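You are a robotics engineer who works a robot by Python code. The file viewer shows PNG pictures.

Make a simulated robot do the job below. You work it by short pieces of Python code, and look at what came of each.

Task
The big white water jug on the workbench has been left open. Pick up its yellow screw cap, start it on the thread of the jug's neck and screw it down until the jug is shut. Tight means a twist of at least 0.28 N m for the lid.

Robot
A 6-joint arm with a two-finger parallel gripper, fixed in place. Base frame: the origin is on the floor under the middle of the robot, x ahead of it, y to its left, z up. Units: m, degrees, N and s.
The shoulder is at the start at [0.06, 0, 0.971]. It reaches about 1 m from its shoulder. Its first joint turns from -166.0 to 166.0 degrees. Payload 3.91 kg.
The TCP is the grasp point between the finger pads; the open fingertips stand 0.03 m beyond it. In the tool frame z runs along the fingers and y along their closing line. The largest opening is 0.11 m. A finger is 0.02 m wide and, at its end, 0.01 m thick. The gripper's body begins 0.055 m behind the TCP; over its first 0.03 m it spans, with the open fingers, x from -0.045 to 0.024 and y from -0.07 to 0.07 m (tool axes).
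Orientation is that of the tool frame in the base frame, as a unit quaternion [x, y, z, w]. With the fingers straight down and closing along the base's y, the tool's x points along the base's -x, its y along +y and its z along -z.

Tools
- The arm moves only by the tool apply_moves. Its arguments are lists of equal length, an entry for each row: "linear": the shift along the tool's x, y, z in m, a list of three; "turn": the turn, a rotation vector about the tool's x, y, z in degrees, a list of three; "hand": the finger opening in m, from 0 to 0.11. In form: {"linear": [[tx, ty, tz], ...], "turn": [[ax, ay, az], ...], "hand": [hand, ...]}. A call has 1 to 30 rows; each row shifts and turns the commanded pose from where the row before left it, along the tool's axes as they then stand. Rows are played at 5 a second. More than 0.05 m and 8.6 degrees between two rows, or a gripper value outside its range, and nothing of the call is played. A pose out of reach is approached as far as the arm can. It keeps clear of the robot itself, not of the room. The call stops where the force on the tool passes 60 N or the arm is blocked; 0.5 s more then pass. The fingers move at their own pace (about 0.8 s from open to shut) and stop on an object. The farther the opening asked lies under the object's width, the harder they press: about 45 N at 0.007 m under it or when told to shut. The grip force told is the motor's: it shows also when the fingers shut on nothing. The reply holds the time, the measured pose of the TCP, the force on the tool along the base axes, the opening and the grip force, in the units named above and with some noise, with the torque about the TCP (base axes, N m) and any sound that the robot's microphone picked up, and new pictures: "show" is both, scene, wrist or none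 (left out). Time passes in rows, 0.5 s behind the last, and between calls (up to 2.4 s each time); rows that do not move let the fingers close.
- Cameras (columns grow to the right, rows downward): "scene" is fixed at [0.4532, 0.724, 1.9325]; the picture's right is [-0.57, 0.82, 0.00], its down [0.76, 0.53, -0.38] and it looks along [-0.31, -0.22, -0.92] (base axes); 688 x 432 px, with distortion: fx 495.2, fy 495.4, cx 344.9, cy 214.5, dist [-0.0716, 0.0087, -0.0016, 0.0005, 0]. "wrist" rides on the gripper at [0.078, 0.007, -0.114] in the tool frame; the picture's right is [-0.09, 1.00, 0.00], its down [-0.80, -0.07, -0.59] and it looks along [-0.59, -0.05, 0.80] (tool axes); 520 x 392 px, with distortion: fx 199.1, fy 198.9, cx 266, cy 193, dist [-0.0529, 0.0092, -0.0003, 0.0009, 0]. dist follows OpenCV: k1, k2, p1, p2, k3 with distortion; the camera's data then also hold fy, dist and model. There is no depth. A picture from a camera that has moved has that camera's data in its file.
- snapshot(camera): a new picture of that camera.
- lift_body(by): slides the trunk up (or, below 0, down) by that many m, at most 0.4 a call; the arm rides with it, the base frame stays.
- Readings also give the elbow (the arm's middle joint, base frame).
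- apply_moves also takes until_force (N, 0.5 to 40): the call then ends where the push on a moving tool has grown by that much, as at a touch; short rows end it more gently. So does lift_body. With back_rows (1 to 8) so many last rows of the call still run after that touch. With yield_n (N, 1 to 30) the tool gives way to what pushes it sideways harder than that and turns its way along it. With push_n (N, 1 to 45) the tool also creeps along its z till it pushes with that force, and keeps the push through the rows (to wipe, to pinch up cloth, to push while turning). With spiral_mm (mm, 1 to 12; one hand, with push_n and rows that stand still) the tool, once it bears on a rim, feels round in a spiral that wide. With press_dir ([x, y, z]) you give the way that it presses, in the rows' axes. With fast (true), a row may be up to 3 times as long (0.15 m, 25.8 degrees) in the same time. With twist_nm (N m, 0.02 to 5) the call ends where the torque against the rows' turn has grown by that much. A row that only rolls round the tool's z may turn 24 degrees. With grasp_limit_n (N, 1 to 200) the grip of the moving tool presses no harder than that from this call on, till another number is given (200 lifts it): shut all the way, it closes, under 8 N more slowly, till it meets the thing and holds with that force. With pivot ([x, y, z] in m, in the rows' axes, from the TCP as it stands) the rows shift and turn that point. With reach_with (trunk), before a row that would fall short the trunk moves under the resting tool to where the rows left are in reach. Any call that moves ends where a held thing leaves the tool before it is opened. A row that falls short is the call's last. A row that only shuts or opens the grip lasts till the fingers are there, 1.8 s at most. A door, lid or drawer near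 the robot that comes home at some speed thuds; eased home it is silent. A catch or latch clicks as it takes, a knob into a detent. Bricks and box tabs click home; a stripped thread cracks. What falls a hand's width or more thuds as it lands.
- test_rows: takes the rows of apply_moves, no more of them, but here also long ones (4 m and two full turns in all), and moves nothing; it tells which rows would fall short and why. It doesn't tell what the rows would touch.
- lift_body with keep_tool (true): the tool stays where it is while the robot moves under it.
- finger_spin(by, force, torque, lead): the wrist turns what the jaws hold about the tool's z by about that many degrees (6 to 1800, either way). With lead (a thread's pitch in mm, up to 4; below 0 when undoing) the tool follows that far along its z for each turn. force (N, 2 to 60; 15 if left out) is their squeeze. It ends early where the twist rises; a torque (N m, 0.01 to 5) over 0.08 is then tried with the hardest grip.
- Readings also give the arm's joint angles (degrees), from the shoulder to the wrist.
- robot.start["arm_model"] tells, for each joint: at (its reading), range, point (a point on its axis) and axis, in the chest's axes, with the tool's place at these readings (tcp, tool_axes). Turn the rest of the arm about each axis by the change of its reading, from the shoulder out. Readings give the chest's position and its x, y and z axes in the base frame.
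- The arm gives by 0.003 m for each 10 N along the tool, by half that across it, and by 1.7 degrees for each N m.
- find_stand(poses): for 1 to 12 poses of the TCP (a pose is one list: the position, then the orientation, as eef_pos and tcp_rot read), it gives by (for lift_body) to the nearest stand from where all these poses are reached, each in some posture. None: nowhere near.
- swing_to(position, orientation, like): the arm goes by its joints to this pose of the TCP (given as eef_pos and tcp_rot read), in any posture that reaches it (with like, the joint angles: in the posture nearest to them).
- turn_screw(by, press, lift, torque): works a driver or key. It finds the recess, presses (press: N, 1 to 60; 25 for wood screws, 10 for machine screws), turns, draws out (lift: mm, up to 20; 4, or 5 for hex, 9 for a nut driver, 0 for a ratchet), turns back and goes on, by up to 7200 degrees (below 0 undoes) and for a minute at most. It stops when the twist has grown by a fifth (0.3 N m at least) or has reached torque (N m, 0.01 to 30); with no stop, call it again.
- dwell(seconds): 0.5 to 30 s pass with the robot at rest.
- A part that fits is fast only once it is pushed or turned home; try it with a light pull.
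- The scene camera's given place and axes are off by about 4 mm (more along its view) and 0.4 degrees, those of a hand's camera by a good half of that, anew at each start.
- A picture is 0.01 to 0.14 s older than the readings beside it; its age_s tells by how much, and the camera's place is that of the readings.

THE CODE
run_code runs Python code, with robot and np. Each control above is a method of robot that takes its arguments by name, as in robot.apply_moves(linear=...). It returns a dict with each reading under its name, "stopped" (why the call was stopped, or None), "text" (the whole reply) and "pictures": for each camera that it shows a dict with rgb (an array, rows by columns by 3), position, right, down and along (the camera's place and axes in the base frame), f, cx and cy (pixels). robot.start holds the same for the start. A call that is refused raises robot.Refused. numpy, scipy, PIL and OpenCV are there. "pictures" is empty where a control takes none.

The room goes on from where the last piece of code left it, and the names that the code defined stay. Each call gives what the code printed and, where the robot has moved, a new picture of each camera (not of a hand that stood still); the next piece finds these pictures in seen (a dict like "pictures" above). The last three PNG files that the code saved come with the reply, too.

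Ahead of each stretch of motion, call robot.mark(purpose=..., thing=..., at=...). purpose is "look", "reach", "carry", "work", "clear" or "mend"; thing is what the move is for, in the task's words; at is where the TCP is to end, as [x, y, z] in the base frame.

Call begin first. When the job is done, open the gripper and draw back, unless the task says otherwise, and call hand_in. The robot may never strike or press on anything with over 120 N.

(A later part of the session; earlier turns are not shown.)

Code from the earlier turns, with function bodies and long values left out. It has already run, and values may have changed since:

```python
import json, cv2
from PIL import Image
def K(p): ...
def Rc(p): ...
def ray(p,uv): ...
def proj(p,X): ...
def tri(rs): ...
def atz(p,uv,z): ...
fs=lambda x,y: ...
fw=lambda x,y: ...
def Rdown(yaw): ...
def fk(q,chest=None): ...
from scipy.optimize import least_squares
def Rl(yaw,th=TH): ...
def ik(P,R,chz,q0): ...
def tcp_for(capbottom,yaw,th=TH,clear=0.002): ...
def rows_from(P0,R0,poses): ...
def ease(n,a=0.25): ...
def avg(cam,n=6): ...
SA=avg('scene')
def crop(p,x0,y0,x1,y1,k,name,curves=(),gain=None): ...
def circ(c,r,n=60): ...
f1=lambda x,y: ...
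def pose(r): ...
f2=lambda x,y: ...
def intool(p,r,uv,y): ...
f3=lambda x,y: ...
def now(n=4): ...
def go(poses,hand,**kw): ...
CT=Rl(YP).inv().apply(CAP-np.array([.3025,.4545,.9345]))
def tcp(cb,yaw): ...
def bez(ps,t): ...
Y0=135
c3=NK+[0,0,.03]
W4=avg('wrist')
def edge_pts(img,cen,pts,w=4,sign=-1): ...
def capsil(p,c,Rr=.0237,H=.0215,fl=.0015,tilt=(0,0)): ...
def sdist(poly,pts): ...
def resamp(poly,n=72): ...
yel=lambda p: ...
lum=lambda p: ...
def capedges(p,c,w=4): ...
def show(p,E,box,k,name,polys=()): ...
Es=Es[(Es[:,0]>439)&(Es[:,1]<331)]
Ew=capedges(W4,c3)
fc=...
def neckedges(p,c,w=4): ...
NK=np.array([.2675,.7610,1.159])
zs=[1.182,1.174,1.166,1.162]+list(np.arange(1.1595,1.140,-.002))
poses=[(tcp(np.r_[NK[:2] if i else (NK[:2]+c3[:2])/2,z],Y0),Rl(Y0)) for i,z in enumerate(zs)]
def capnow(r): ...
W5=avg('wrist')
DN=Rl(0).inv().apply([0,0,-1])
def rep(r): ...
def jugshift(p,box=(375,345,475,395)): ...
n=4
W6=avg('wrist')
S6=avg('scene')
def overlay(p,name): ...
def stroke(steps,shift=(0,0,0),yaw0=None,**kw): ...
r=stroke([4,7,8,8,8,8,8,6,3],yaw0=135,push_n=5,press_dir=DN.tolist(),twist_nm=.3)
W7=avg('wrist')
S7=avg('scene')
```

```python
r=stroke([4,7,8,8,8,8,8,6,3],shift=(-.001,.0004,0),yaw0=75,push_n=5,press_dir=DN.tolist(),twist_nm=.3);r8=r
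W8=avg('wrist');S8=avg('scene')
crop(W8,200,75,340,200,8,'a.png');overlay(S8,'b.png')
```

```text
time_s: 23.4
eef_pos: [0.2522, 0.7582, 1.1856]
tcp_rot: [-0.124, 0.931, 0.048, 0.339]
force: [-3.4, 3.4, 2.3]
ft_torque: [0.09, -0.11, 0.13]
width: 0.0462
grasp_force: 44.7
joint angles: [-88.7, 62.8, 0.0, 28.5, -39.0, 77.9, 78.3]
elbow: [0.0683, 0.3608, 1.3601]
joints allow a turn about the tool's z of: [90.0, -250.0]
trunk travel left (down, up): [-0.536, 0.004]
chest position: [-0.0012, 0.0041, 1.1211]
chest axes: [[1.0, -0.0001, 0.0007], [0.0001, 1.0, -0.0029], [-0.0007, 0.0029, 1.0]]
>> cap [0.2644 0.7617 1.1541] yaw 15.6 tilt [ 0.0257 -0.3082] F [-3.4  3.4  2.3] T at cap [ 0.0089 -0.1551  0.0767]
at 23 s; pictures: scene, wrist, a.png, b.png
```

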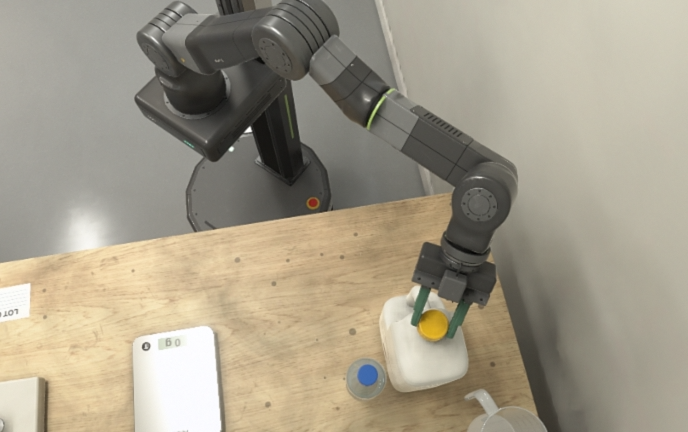

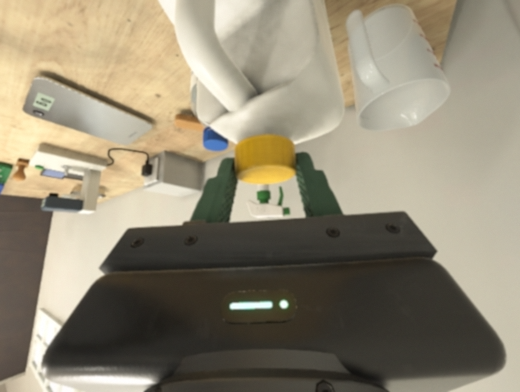

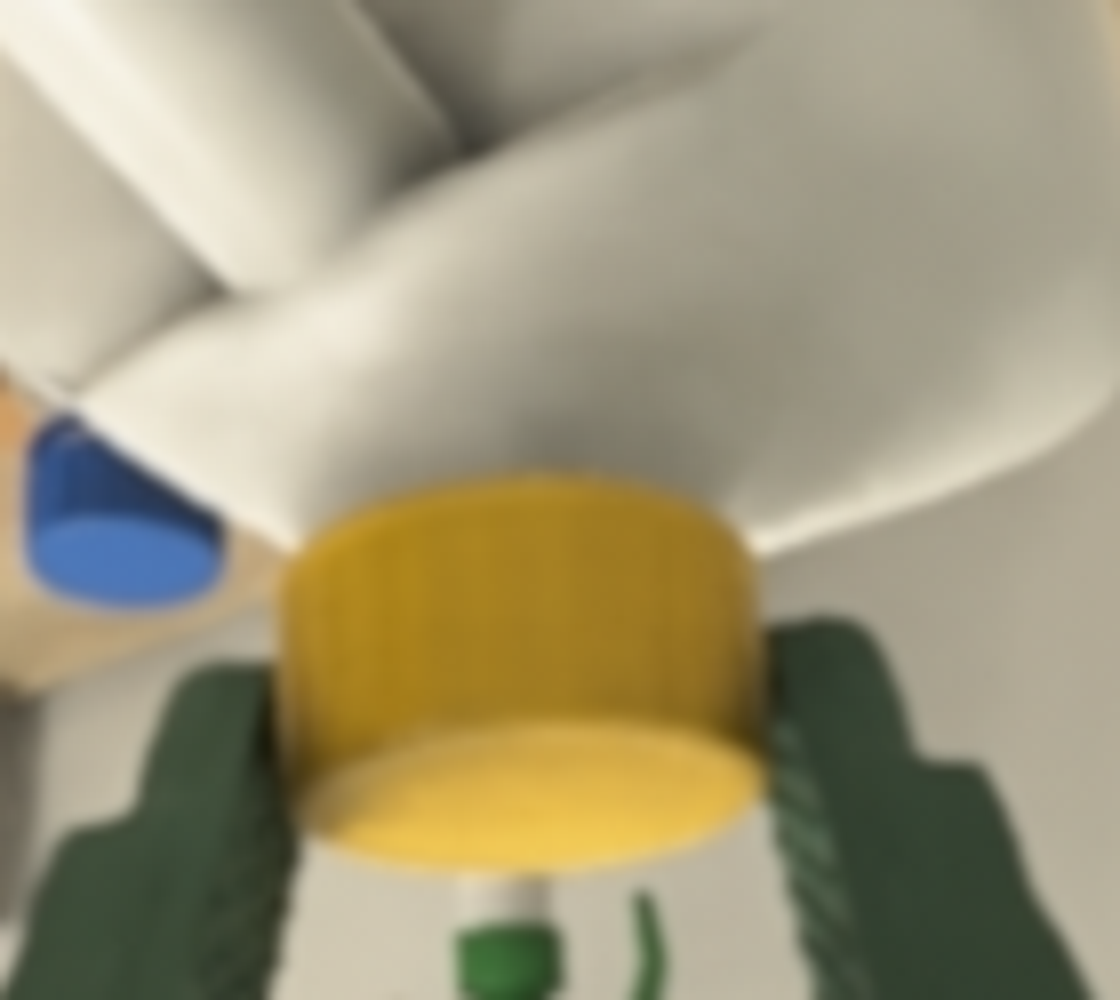

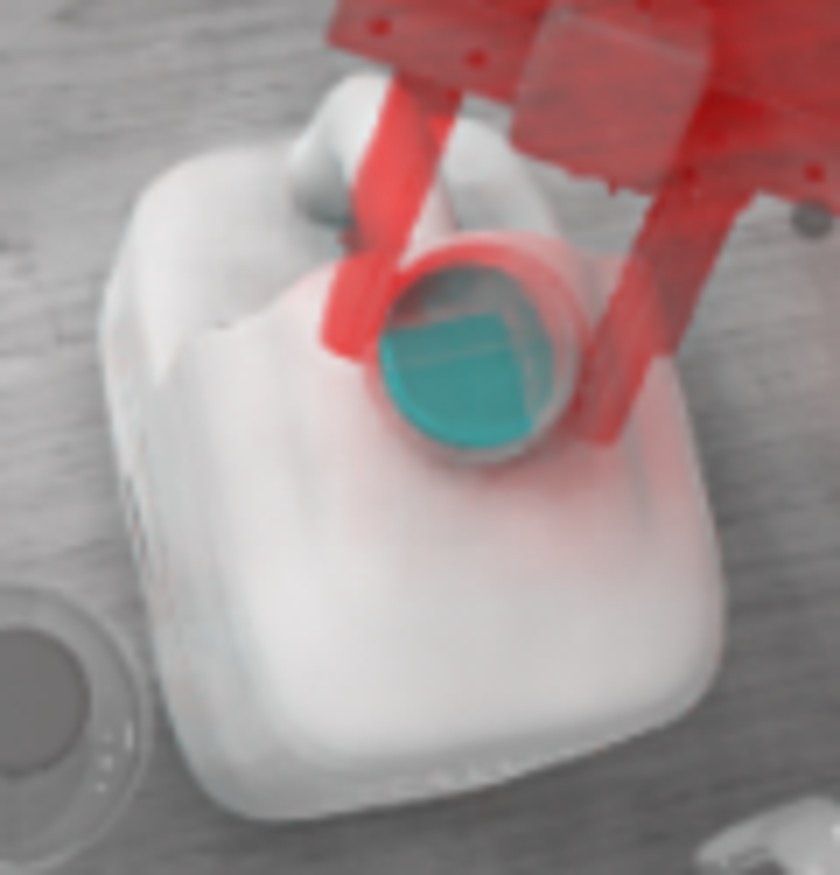

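```python
AX=np.array([.2663,.7622])
def back(total,yaw0,shift=(0,0,0),op=.062):
    n=int(np.ceil(total/8.5))+1;w=np.ones(n);w[0]=w[-1]=.5;steps=w/w.sum()*total
    L=[[0,0,0]];y=yaw0
    for a in steps:
        L.append(Rl(y).inv().apply(np.array(shift)*a/total).tolist());y+=a
    r=robot.apply_moves(linear=L,turn=[[0,0,0]]+[(-DN*a).tolist() for a in steps],hand=[op]*(n+1),pivot=CT.tolist());rep(r);return r
robot.mark(purpose='work',thing='yellow screw cap',at=tcp([*AX,1.153],135).tolist())
r=back(120,15,(-.0002,.0008,0));r9=r
W9=avg('wrist');S9=avg('scene')
E9=capedges(W9,np.r_[.2685,.762,1.155])
_=show(W9,[],(200,75,340,200),8,'a.png',[capsil(W4,fc.x[:3],*fc.x[3:])]);overlay(S9,'b.png')
```

```text
time_s: 28.7
eef_pos: [0.276, 0.7527, 1.1821]
tcp_rot: [0.869, -0.36, -0.313, -0.132]
force: [0.2, -0.2, 0.7]
ft_torque: [0.0, -0.03, 0.0]
width: 0.0623
grasp_force: 0.1
joint angles: [-69.0, 61.0, 0.0, 20.0, 36.1, 81.7, -65.6]
elbow: [0.1863, 0.3274, 1.3733]
joints allow a turn about the tool's z of: [230.0, -100.0]
trunk travel left (down, up): [-0.536, 0.004]
chest position: [0.0003, 0.0026, 1.1203]
chest axes: [[1.0, 0.0, -0.0005], [0.0, 1.0, -0.0026], [0.0005, 0.0026, 1.0]]
>> cap [0.2673 0.7616 1.1505] yaw 134.6 tilt [-0.3673  0.0393] F [ 0.2 -0.2  0.7] T at cap [-0.0019 -0.0318  0.    ]
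at 29 s; pictures: scene, wrist, a.png, b.png
```

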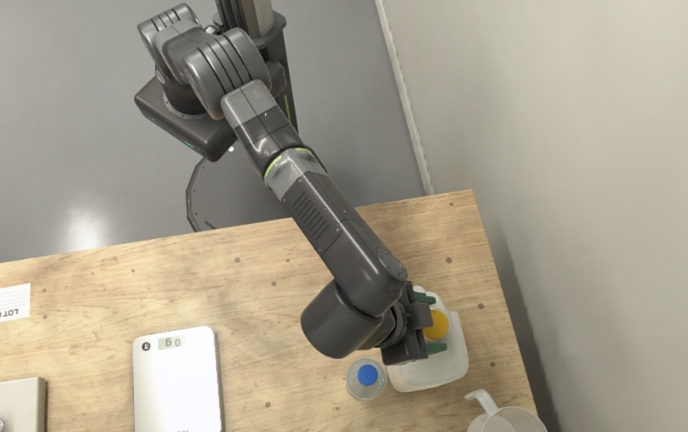

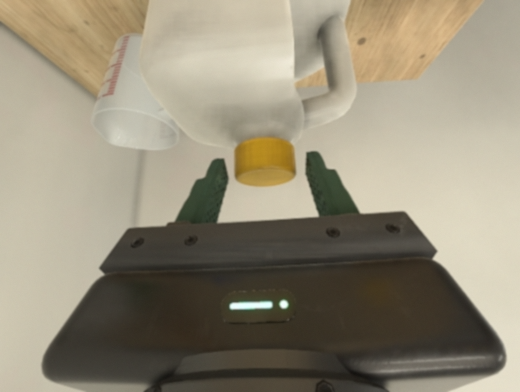

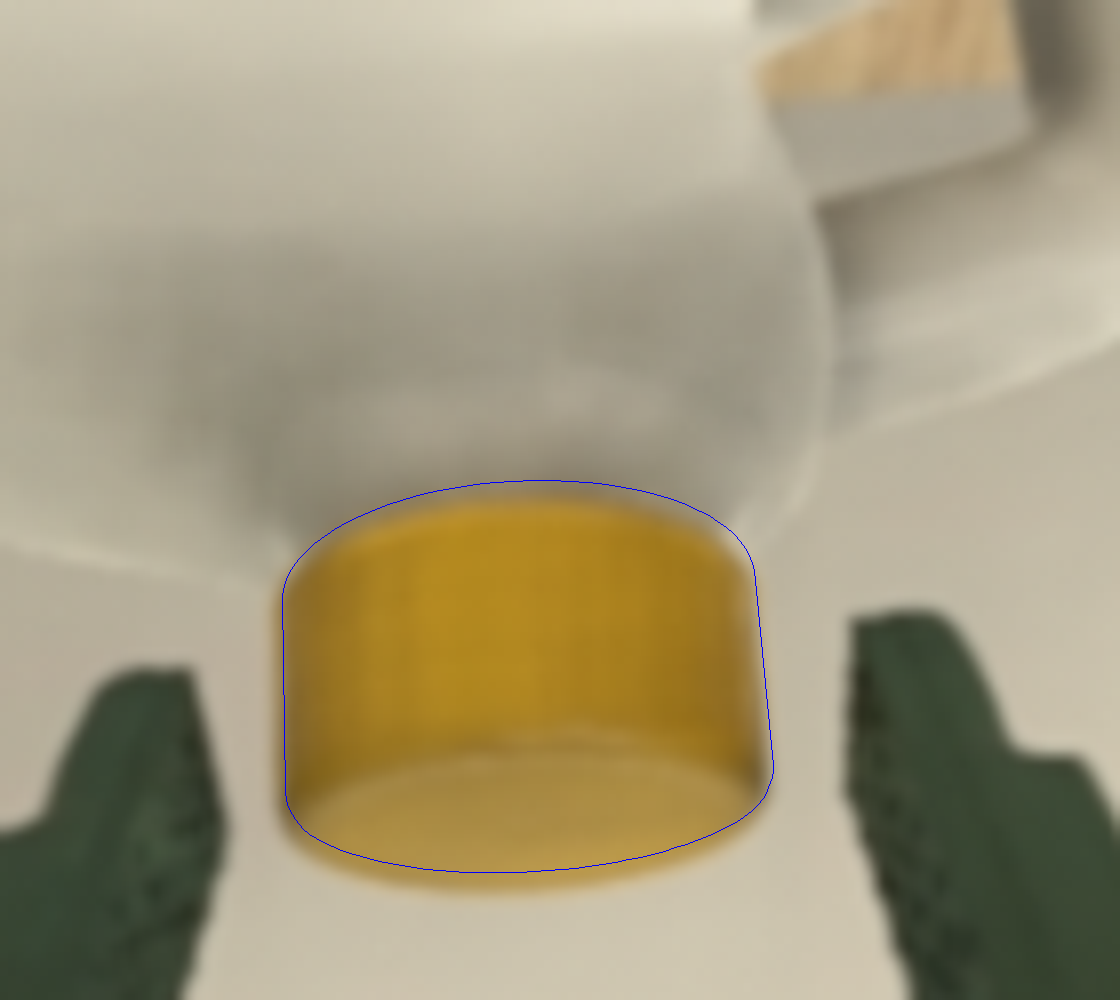

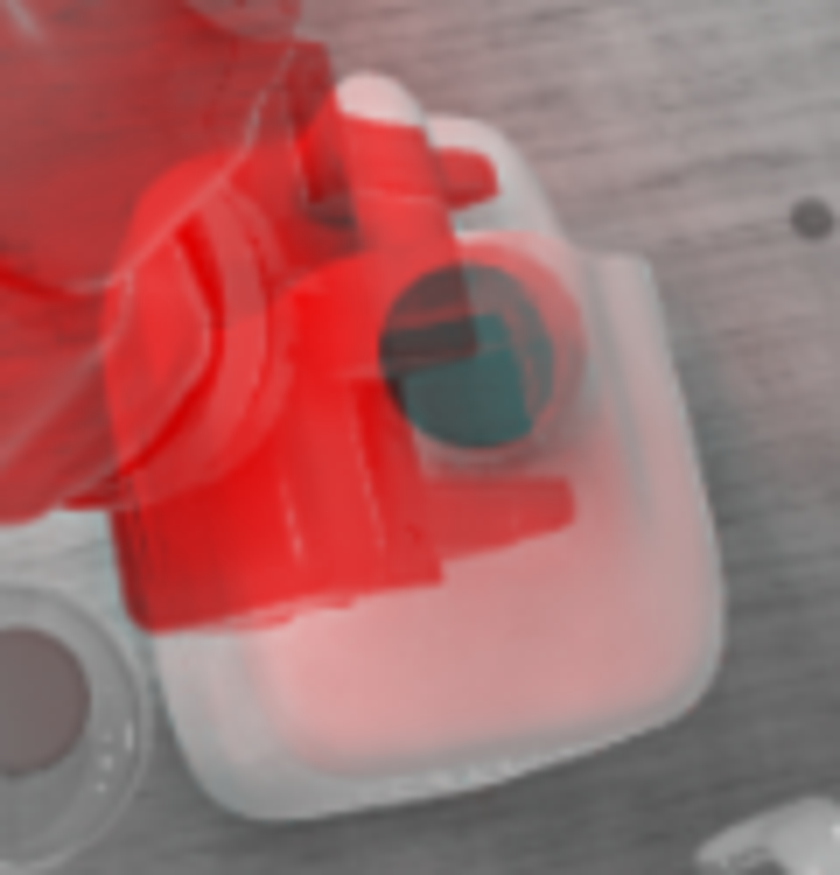

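```python
robot.mark(purpose='work',thing='yellow screw cap',at=tcp([*AX,1.150],15).tolist())
r=robot.apply_moves(linear=[[0,0,0]],turn=[[0,0,0]],hand=[0],grasp_limit_n=22);rep(r)
r=stroke([4]+[8]*14+[4],yaw0=135,push_n=5,press_dir=DN.tolist(),twist_nm=.3);r10=r
W10=avg('wrist');S10=avg('scene')
_=show(W10,[],(200,75,340,200),8,'a.png',[capsil(W4,fc.x[:3],*fc.x[3:])]);overlay(S10,'b.png')
```

```text
time_s: 29.9
eef_pos: [0.2771, 0.7506, 1.1838]
tcp_rot: [0.867, -0.36, -0.317, -0.133]
force: [0.8, 3.1, 0.3]
mean force: [0.23, 0.39, 0.06]
ft_torque: [0.03, -0.03, 0.0]
width: 0.0471
grasp_force: 19.8
joint angles: [-68.9, 60.9, 0.0, 20.2, 36.5, 81.6, -65.8]
elbow: [0.185, 0.3269, 1.3751]
joints allow a turn about the tool's z of: [230.0, -100.0]
trunk travel left (down, up): [-0.536, 0.004]
chest position: [0.0005, 0.0028, 1.1203]
chest axes: [[1.0, 0.0, -0.0006], [0.0, 1.0, -0.0027], [0.0006, 0.0027, 1.0]]
>> cap [0.2682 0.7597 1.1523] yaw 134.7 tilt [ 0.0615 -0.2555] F [0.23 0.39 0.06] T at cap [ 0.0211 -0.0256  0.0056]
time_s: 33.5
eef_pos: [0.2542, 0.758, 1.1809]
tcp_rot: [-0.125, 0.931, 0.044, 0.341]
force: [-0.8, 2.1, 3.9]
ft_torque: [-0.03, -0.01, 0.09]
width: 0.0471
grasp_force: 19.4
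joint angles: [-88.8, 63.1, 0.0, 28.5, -39.2, 78.1, 78.2]
elbow: [0.0683, 0.3631, 1.3607]
joints allow a turn about the tool's z of: [90.0, -250.0]
trunk travel left (down, up): [-0.536, 0.004]
chest position: [-0.0009, 0.0047, 1.1206]
chest axes: [[1.0, 0.0, 0.0006], [0.0, 1.0, -0.0031], [-0.0006, 0.0031, 1.0]]
>> cap [0.2665 0.7612 1.1494] yaw 15.0 tilt [-0.2501  0.1291] F [-0.8  2.1  3.9] T at cap [-0.0877  0.0209  0.0615]
at 33 s; pictures: scene, wrist, a.png, b.png
```

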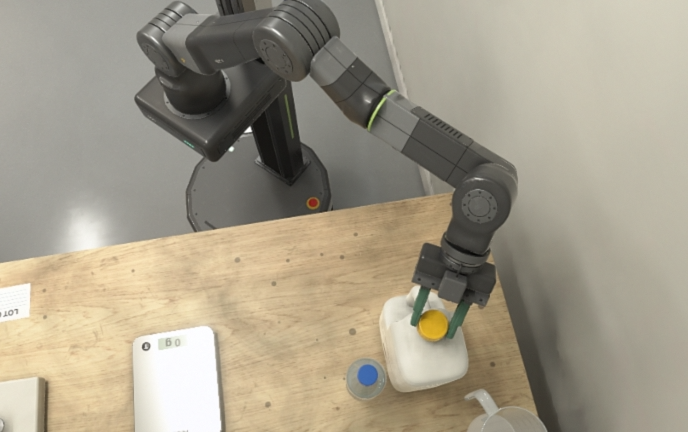

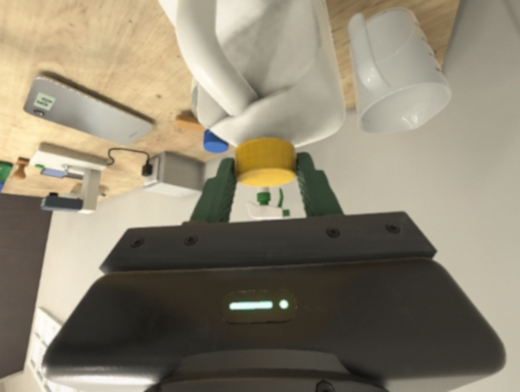

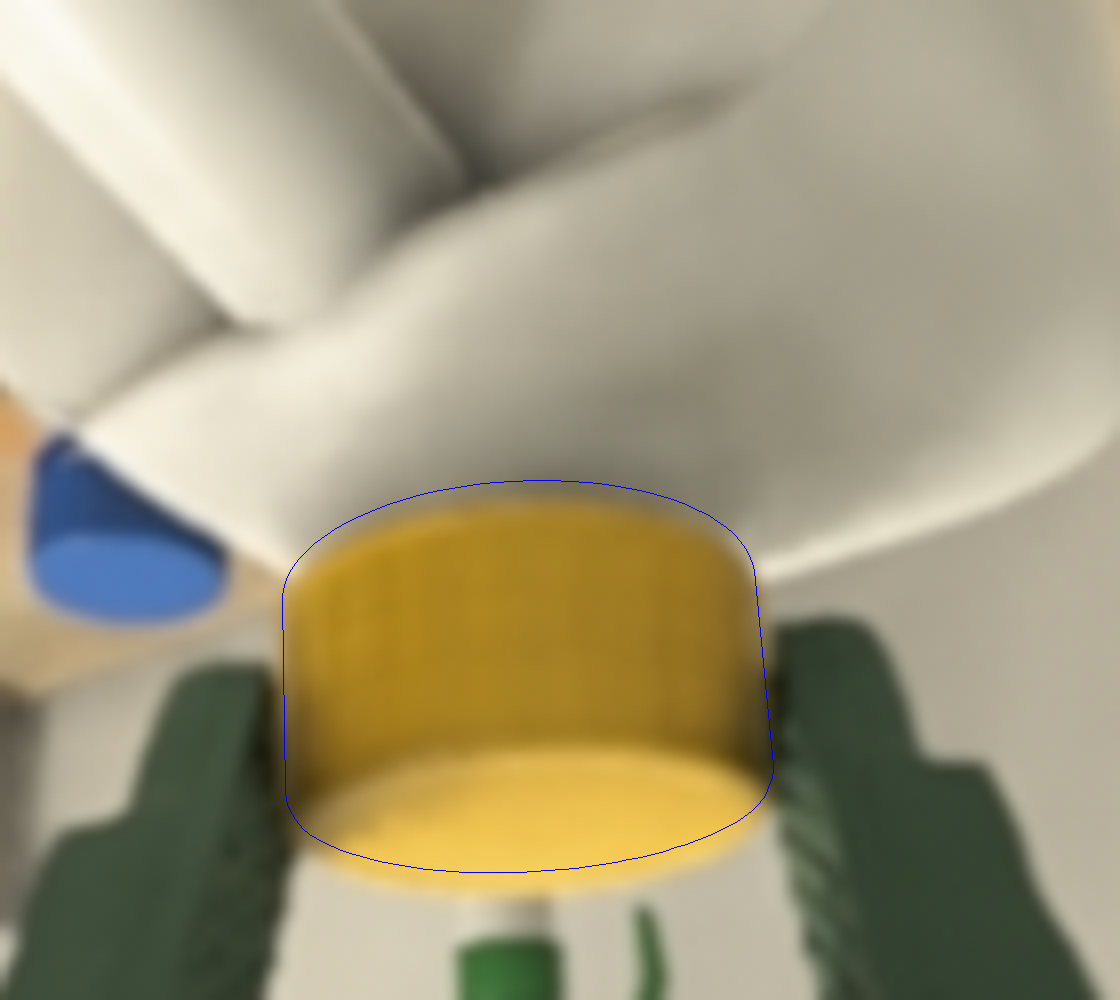

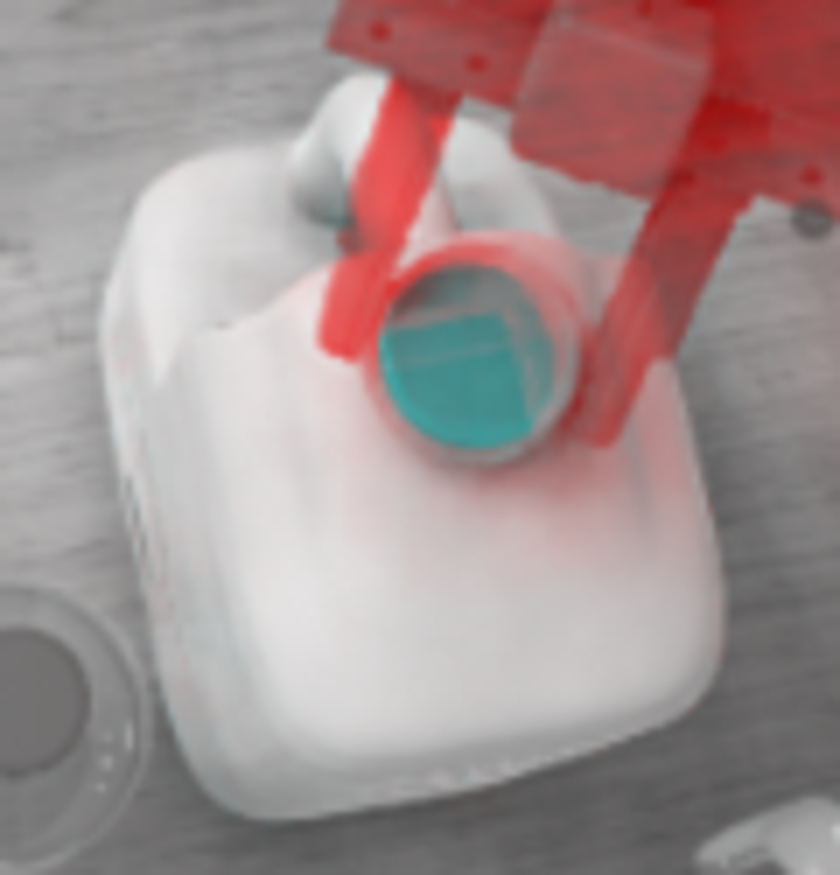

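```python
robot.mark(purpose='work',thing='yellow screw cap',at=tcp([*AX,1.150],135).tolist())
r=back(120,15,(0,0,.0015))
robot.mark(purpose='work',thing='yellow screw cap',at=tcp([*AX,1.149],15).tolist())
r=robot.apply_moves(linear=[[0,0,0]],turn=[[0,0,0]],hand=[0]);rep(r)
r=stroke([3]+[6]*19+[3],yaw0=135,push_n=5,press_dir=DN.tolist(),twist_nm=.3);r11=r
W11=avg('wrist');S11=avg('scene')
_=show(W11,[],(200,75,340,200),8,'a.png',[capsil(W4,fc.x[:3],*fc.x[3:])]);overlay(S11,'b.png')
```

```text
time_s: 37.8
eef_pos: [0.2755, 0.7504, 1.1822]
tcp_rot: [0.868, -0.36, -0.316, -0.132]
force: [0.1, 0.4, 0.0]
ft_torque: [-0.04, 0.01, 0.06]
width: 0.0618
grasp_force: 0.0
joint angles: [-68.9, 61.0, 0.0, 20.1, 36.4, 81.8, -65.9]
elbow: [0.1858, 0.3305, 1.3743]
joints allow a turn about the tool's z of: [230.0, -100.0]
trunk travel left (down, up): [-0.536, 0.004]
chest position: [0.0008, 0.0029, 1.1205]
chest axes: [[1.0, 0.0, -0.0004], [0.0, 1.0, -0.0025], [0.0004, 0.0025, 1.0]]
>> cap [0.2666 0.7594 1.1507] yaw 134.8 tilt [-0.0327 -0.0996] F [0.1 0.4 0. ] T at cap [-0.0486  0.0121  0.0645]
time_s: 38.9
eef_pos: [0.2756, 0.7524, 1.1822]
tcp_rot: [0.868, -0.36, -0.316, -0.131]
force: [1.7, 1.9, 0.0]
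mean force: [0.4, 0.44, 0.31]
ft_torque: [0.03, -0.01, -0.04]
width: 0.0468
grasp_force: 19.4
joint angles: [-68.9, 61.2, 0.0, 19.7, 36.4, 82.1, -65.7]
elbow: [0.1848, 0.3273, 1.372]
joints allow a turn about the tool's z of: [230.0, -100.0]
trunk travel left (down, up): [-0.536, 0.004]
chest position: [0.0011, 0.0032, 1.1205]
chest axes: [[1.0, 0.0, -0.0006], [0.0, 1.0, -0.0028], [0.0006, 0.0028, 1.0]]
>> cap [0.2667 0.7613 1.1507] yaw 135.0 tilt [ 0.0086 -0.0001] F [0.4  0.44 0.31] T at cap [ 0.0178 -0.0042 -0.0325]
time_s: 40.6
eef_pos: [0.272, 0.7479, 1.1817]
tcp_rot: [0.777, -0.527, -0.285, -0.193]
force: [-0.2, 0.4, -0.4]
ft_torque: [0.01, 0.06, -0.28]
width: 0.0465
grasp_force: 19.9
joint angles: [-72.1, 52.8, 0.0, 37.2, 28.5, 60.1, -47.5]
elbow: [0.1563, 0.298, 1.4209]
joints allow a turn about the tool's z of: [220.0, -120.0]
trunk travel left (down, up): [-0.536, 0.004]
chest position: [0.0006, 0.0027, 1.1204]
chest axes: [[1.0, 0.0, -0.0002], [0.0, 1.0, -0.0023], [0.0002, 0.0023, 1.0]]
stopped in row 6: the torque grew by the amount asked; the commanded pose is now the measured one
>> cap [0.2673 0.7598 1.1503] yaw 111.7 tilt [ 0.1239 -0.2385] F [-0.2  0.4 -0.4] T at cap [ 0.0062  0.0576 -0.2805]
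at 41 s; pictures: scene, wrist, a.png, b.png
```

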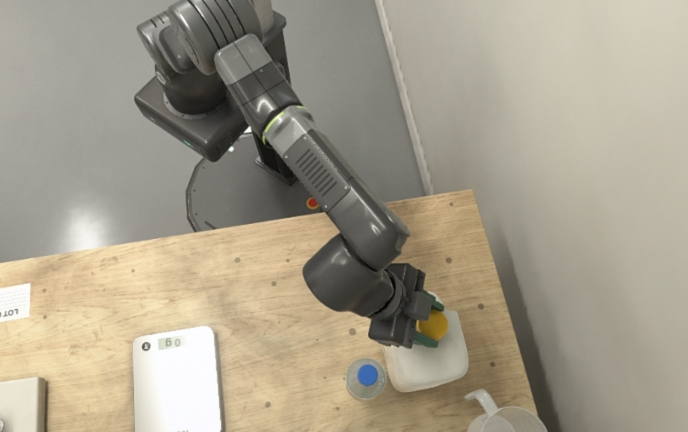

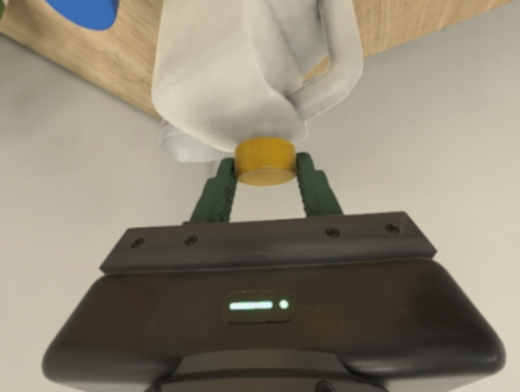

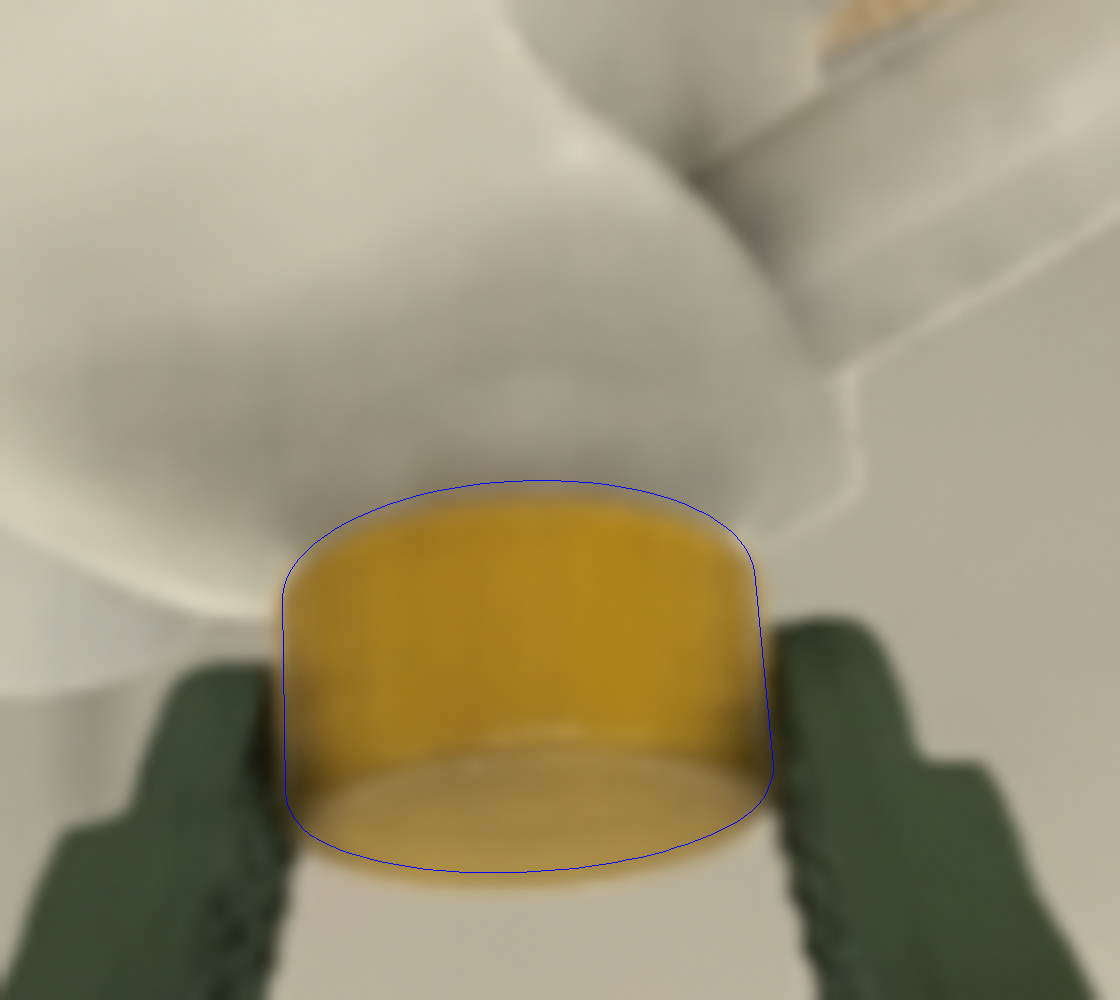

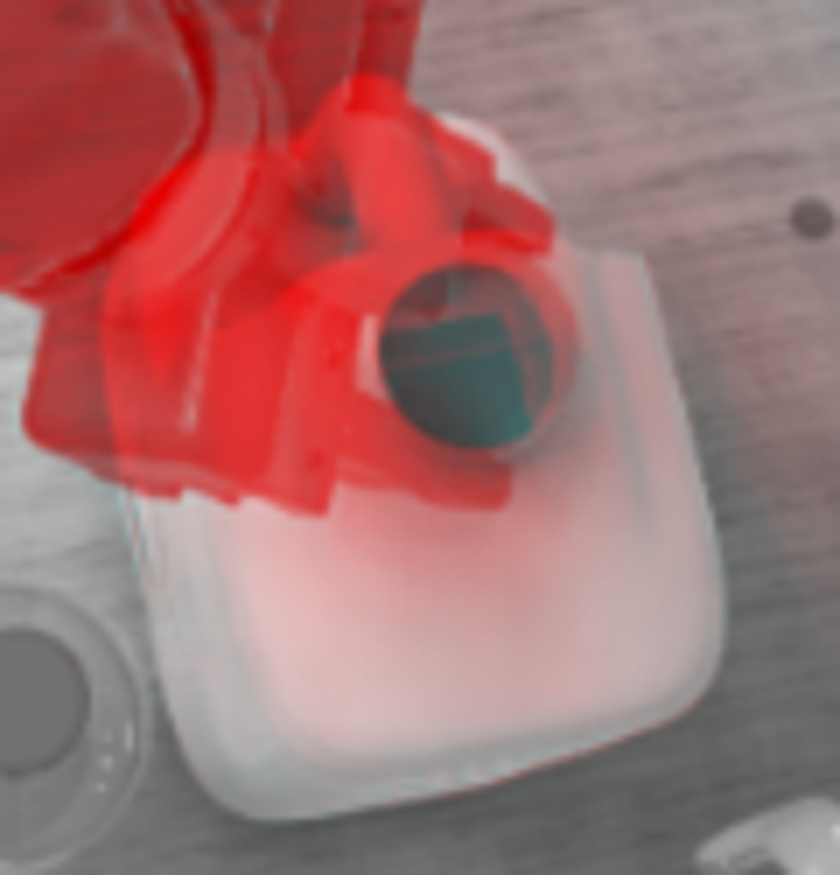

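```python
robot.mark(purpose='work',thing='yellow screw cap',at=tcp([*AX,1.150],105).tolist())
r=stroke([1,1,1,1,1],yaw0=111.7,push_n=10,press_dir=DN.tolist(),twist_nm=.9);r12=r
W12=avg('wrist');S12=avg('scene')
_=show(W12,[],(200,75,340,200),8,'a.png',[capsil(W4,fc.x[:3],*fc.x[3:])]);overlay(S12,'b.png')
```

```text
time_s: 42.2
eef_pos: [0.2721, 0.7483, 1.1804]
tcp_rot: [0.761, -0.549, -0.281, -0.203]
force: [0.8, -3.3, 9.3]
ft_torque: [0.11, 0.0, 0.48]
width: 0.0465
grasp_force: 19.6
joint angles: [-72.8, 52.1, 0.0, 39.1, 26.8, 56.8, -43.9]
elbow: [0.1538, 0.2933, 1.4225]
joints allow a turn about the tool's z of: [210.0, -130.0]
trunk travel left (down, up): [-0.536, 0.004]
chest position: [0.0008, 0.0004, 1.1202]
chest axes: [[1.0, 0.0001, 0.0001], [-0.0001, 1.0, -0.001], [-0.0001, 0.001, 1.0]]
>> cap [0.268  0.7606 1.149 ] yaw 108.3 tilt [ 0.1505 -0.5307] F [ 0.8 -3.3  9.3] T at cap [ 0.0663 -0.0207  0.4764]
at 42 s; pictures: scene, wrist, a.png, b.png
```

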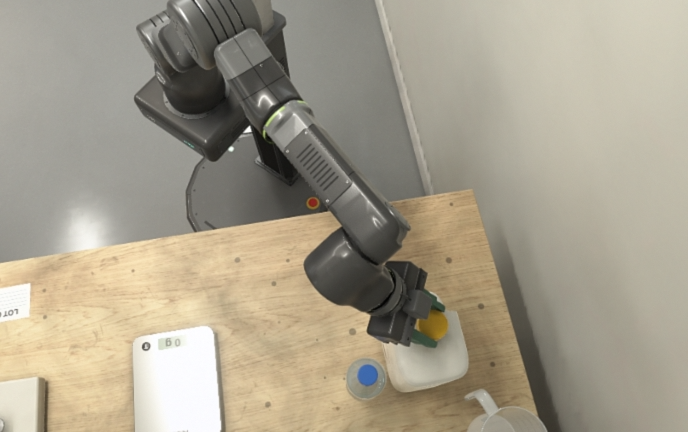

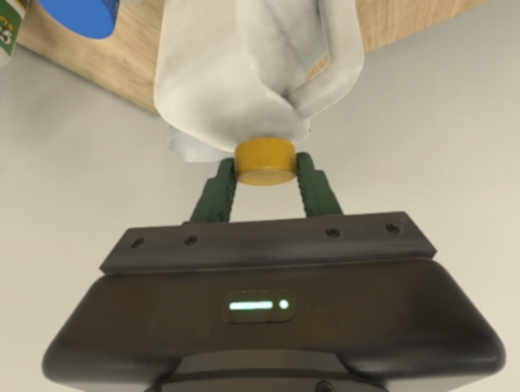

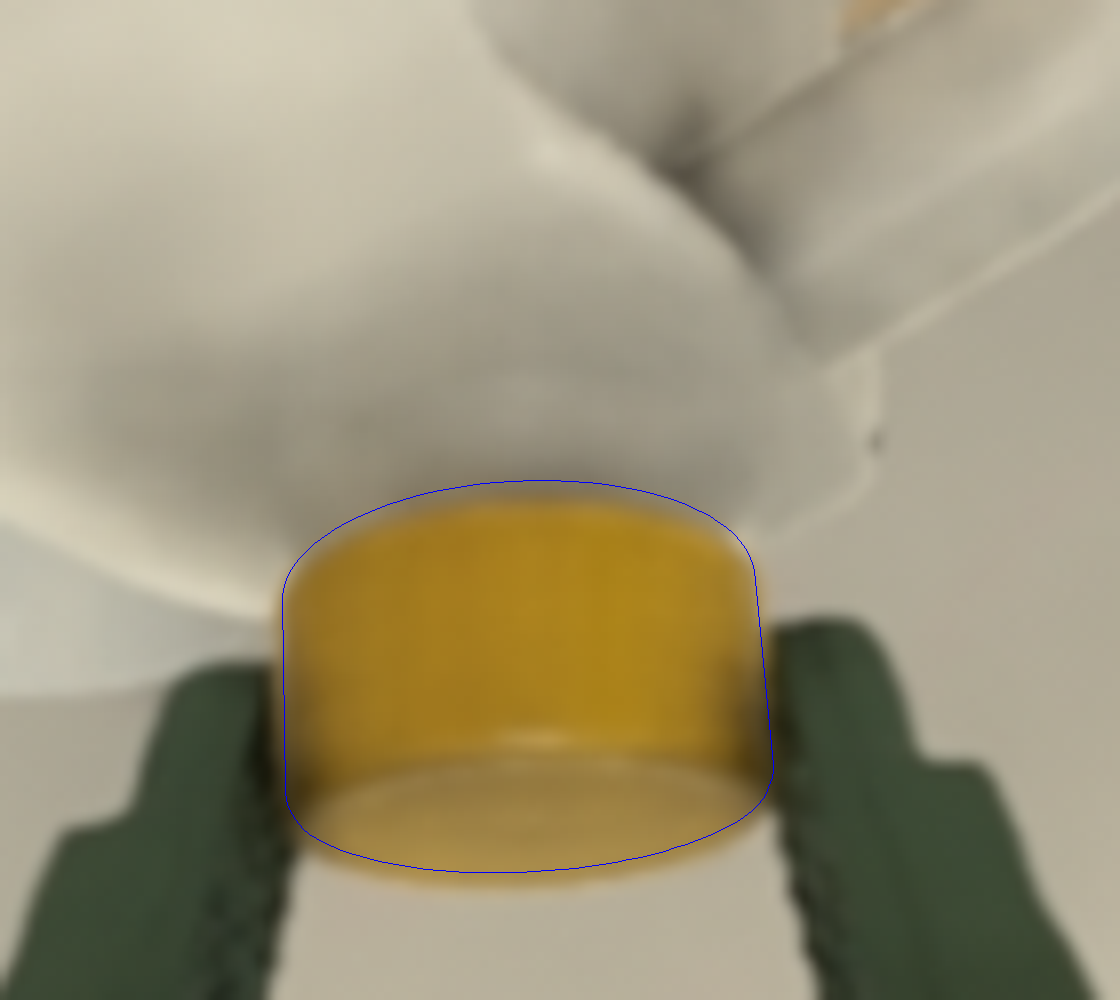

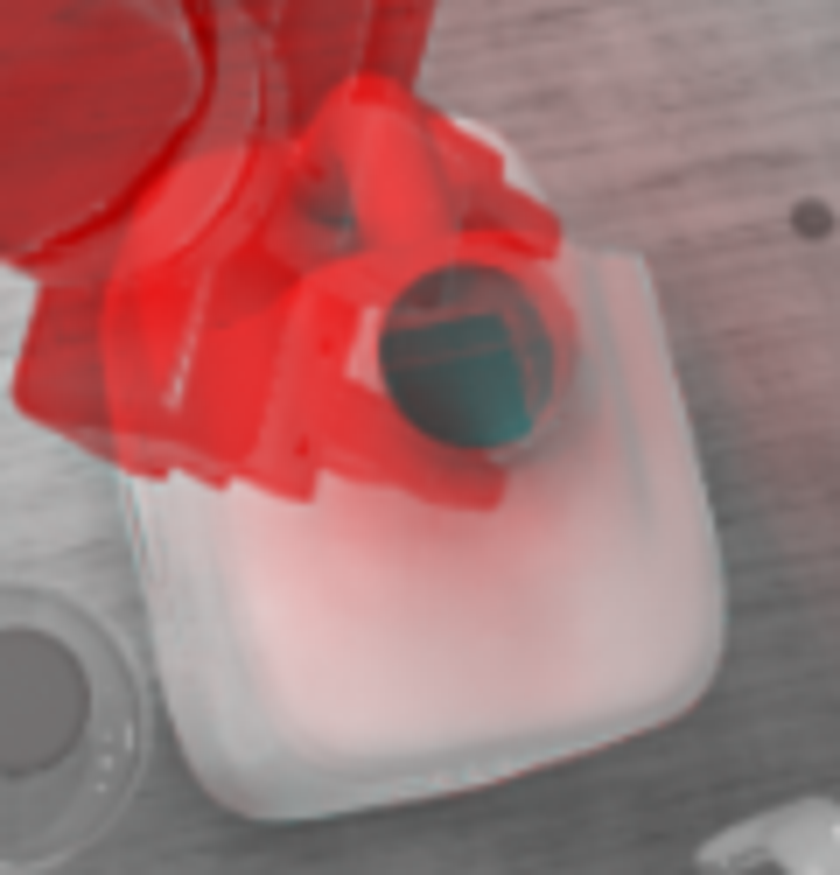

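```python
r=robot.dwell(seconds=0.5);rep(r)
if r['ft_torque'][2]>.36:
    P,R=pose(r)
    robot.mark(purpose='clear',thing='yellow screw cap',at=(P+R.apply([0,0,-.13])).tolist())
    d=np.diff(np.r_[0,ease(7)])*.13
    r=robot.apply_moves(linear=[[0,0,0]]+[[0,0,-float(x)] for x in d],turn=[[0,0,0]]*8,hand=[.065]+[.09]*7);print(r['text'])
    W13=avg('wrist');S13=avg('scene')
    cf=np.array([.2695,.759,1.153])
    Es=capedges(S13,cf,3);Ew=capedges(W13,cf,3)
    f=least_squares(lambda x:np.r_[sdist(capsil(S13,x[:3]-[.0017,.001,0],.023,.0212,x[3:5]-1),Es),sdist(capsil(W13,x[:3],.023,.0212,x[3:5]-1),Ew)],np.r_[cf,1,1],loss='soft_l1',f_scale=.3,diff_step=3e-4,x_scale=[.001]*3+[.02]*2)
    print(f.x[:3],np.degrees(f.x[3:]-1))
    uv=proj(W13,cf)[0].astype(int)
    _=show(W13,[],(uv[0]-50,uv[1]-50,uv[0]+50,uv[1]+35),10,'a.png',[capsil(W13,f.x[:3],.023,.0212)]);crop(S13,340,265,500,410,6,'b.png');overlay(S13,'c.png')
```

```text
time_s: 42.8
eef_pos: [0.2721, 0.7483, 1.1804]
tcp_rot: [0.76, -0.55, -0.281, -0.204]
force: [0.7, -2.9, 10.2]
mean force: [0.16, -3.09, 10.23]
ft_torque: [0.13, 0.05, 0.49]
width: 0.0463
grasp_force: 19.2
joint angles: [-72.8, 52.1, 0.0, 39.1, 26.8, 56.8, -43.8]
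elbow: [0.1538, 0.2933, 1.4225]
trunk travel left (down, up): [-0.536, 0.004]
chest position: [0.0008, 0.0004, 1.1202]
chest axes: [[1.0, -0.0001, 0.0001], [0.0001, 1.0, -0.001], [-0.0001, 0.001, 1.0]]
>> cap [0.2681 0.7606 1.149 ] yaw 108.1 tilt [ 0.1412 -0.6094] F [ 0.16 -3.09 10.23] T at cap [0.0698 0.0123 0.4795]
time_s: 45.2
eef_pos: [0.2967, 0.6682, 1.2747]
tcp_rot: [0.756, -0.556, -0.278, -0.206]
force: [-0.4, -0.3, 0.0]
ft_torque: [-0.04, 0.04, -0.02]
width: 0.0897
grasp_force: 0.0
joint angles: [-68.4, 39.9, 0.0, 45.6, 27.2, 63.6, -44.4]
elbow: [0.1489, 0.2186, 1.4835]
joints allow a turn about the tool's z of: [210.0, -120.0]
trunk travel left (down, up): [-0.536, 0.004]
chest position: [0.0004, 0.0021, 1.1212]
chest axes: [[1.0, 0.0, -0.0003], [0.0, 1.0, -0.002], [0.0003, 0.002, 1.0]]
Traceback (most recent call last):
  File "code23", line 11, in <module>
    f=least_squares(lambda x:np.r_[sdist(capsil(S13,x[:3]-[.0017,.001,0],.023,.0212,x[3:5]-1),Es),sdist(capsil(W13,x[:3],.023,.0212,x[3:5]-1),Ew)],np.r_[cf,1,1],loss='soft_l1',f_scale=.3,diff_step=3e-4,x_scale=[.001]*3+[.02]*2)
  File "code23", line 11, in <lambda>
    f=least_squares(lambda x:np.r_[sdist(capsil(S13,x[:3]-[.0017,.001,0],.023,.0212,x[3:5]-1),Es),sdist(capsil(W13,x[:3],.023,.0212,x[3:5]-1),Ew)],np.r_[cf,1,1],loss='soft_l1',f_scale=.3,diff_step=3e-4,x_scale=[.001]*3+[.02]*2)
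                                         ~~~~~~^^^^^^^^^^^^^^^^^^^^^^^^^^^^^^^^^^^^^^^^^^^^^^
  File "code14", line 11, in capsil
    X=np.vstack([circ([0,0,z],r_,90) for z,r_ in [(0,Rr),(H-fl,Rr),(H-.3*fl,Rr-.3*fl),(H,Rr-fl)]])
                 ~~~~^^^^^^^^^^^^^^^
  File "code7", line 17, in circ
    a=np.linspace(0,2*np.pi,n,endpoint=False);return np.array(c)+np.c_[r*np.cos(a),r*np.sin(a),0*a]
                                                     ~~~~~~~~^^^
ValueError: setting an array element with a sequence. The requested array has an inhomogeneous shape after 1 dimensions. The detected shape was (3,) + inhomogeneous part.
at 45 s; pictures: scene, wrist
```

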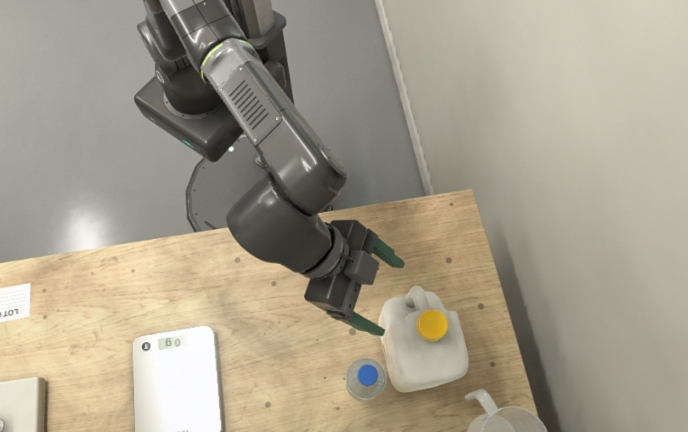

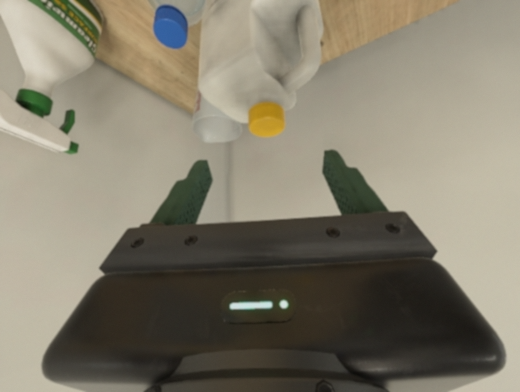

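```python
f=least_squares(lambda x:np.r_[sdist(capsil(S13,x[:3]-[.0017,.001,0],.023,.0212,tilt=x[3:5]-1),Es),sdist(capsil(W13,x[:3],.023,.0212,tilt=x[3:5]-1),Ew)],np.r_[cf,1,1],loss='soft_l1',f_scale=.3,diff_step=3e-4,x_scale=[.001]*3+[.02]*2)
print(f.x[:3],np.degrees(f.x[3:]-1))
uv=proj(W13,cf)[0].astype(int)
_=show(W13,[],(uv[0]-50,uv[1]-50,uv[0]+50,uv[1]+35),10,'a.png',[capsil(W13,f.x[:3],.023,.0212),proj(W13,circ(f.x[:3]+[0,0,.0212],.0225))]);crop(S13,340,265,500,410,6,'b.png');overlay(S13,'c.png')
```

```text
[0.2687 0.7588 1.1528] [-0.3685  0.1971]
at 45 s; pictures: a.png, b.png, c.png
```

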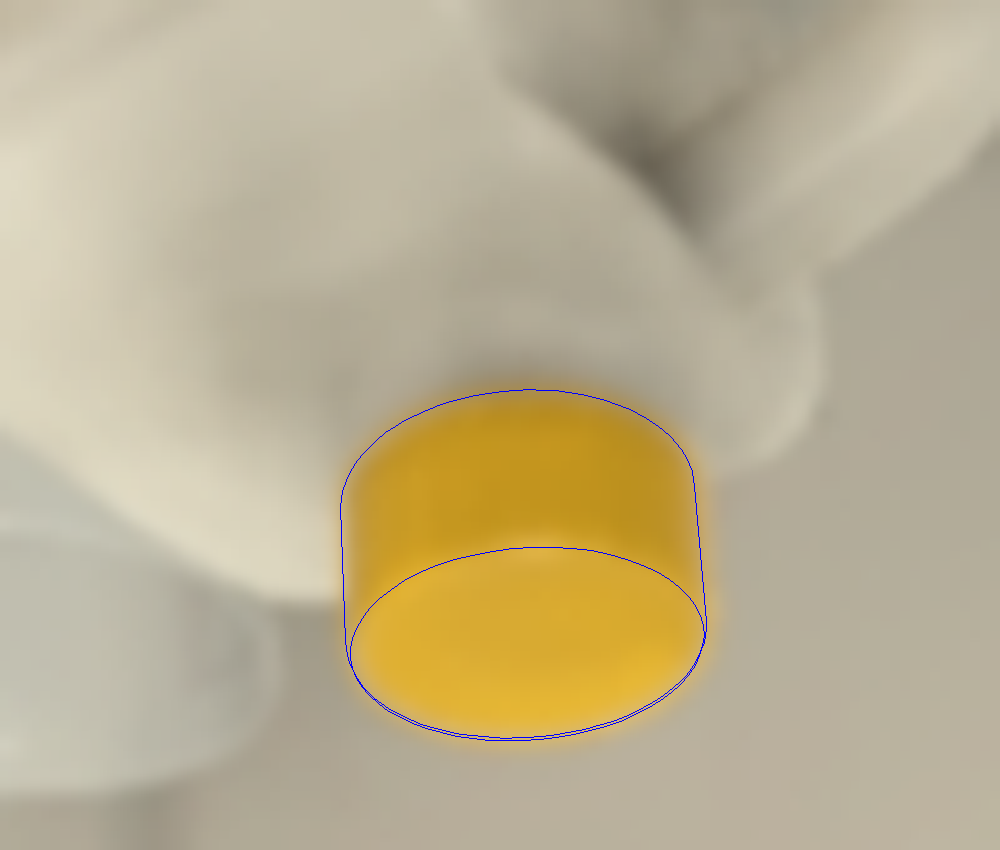

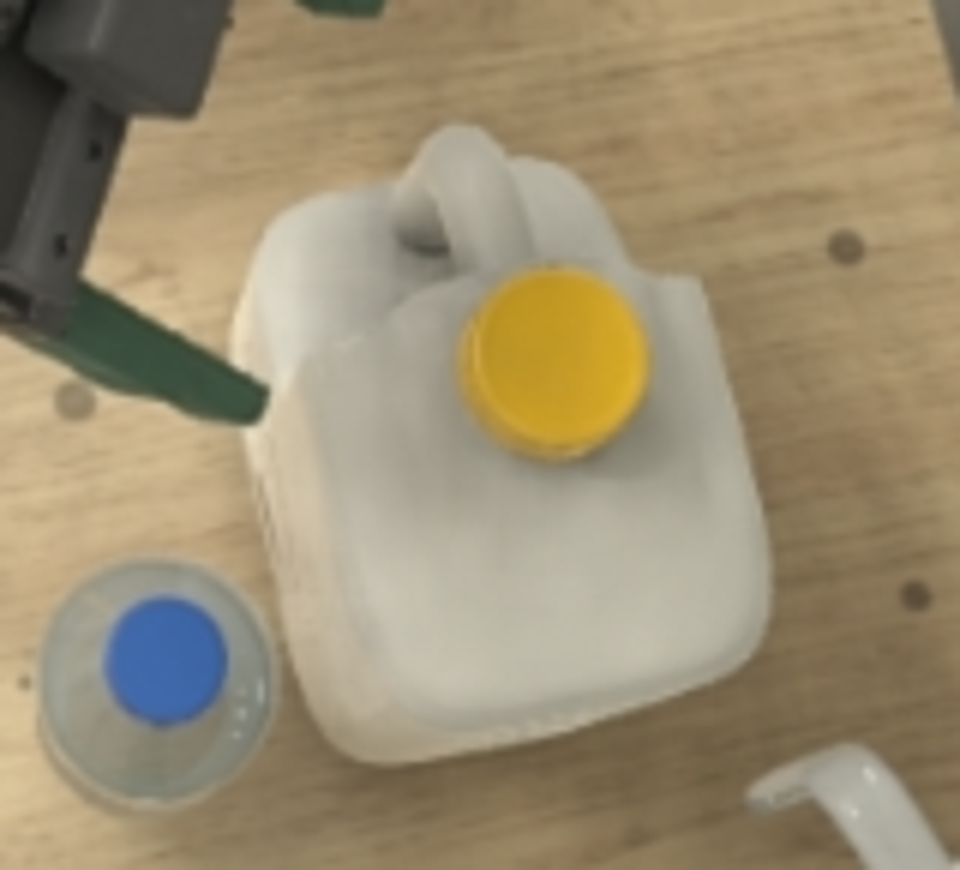

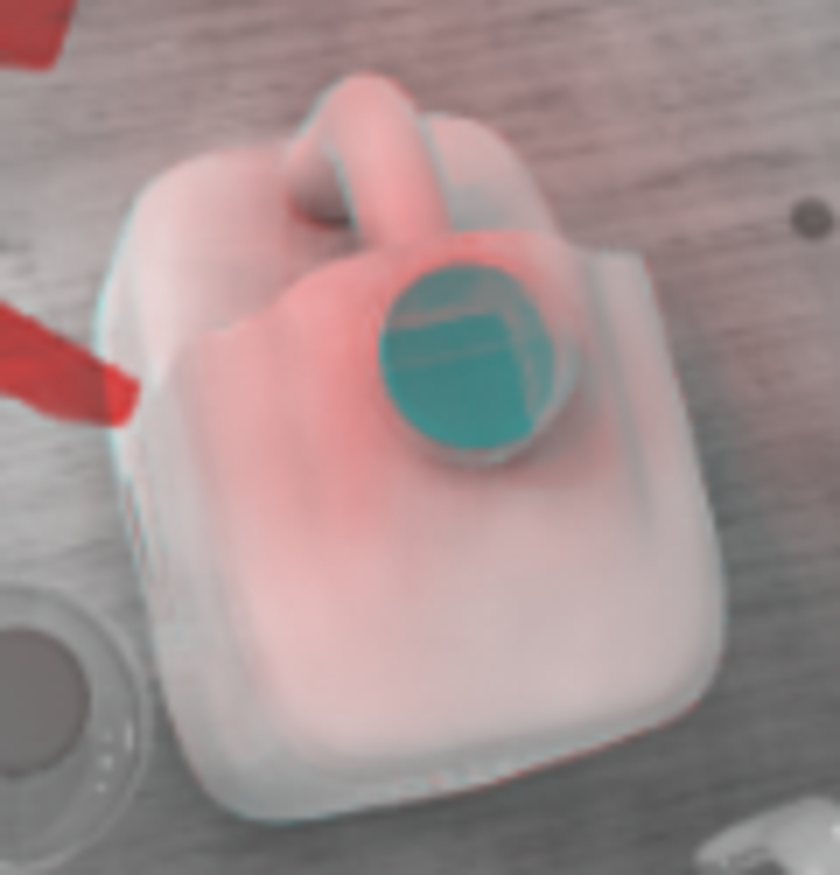

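Request:
hand_in()

```text
Handed in.
```

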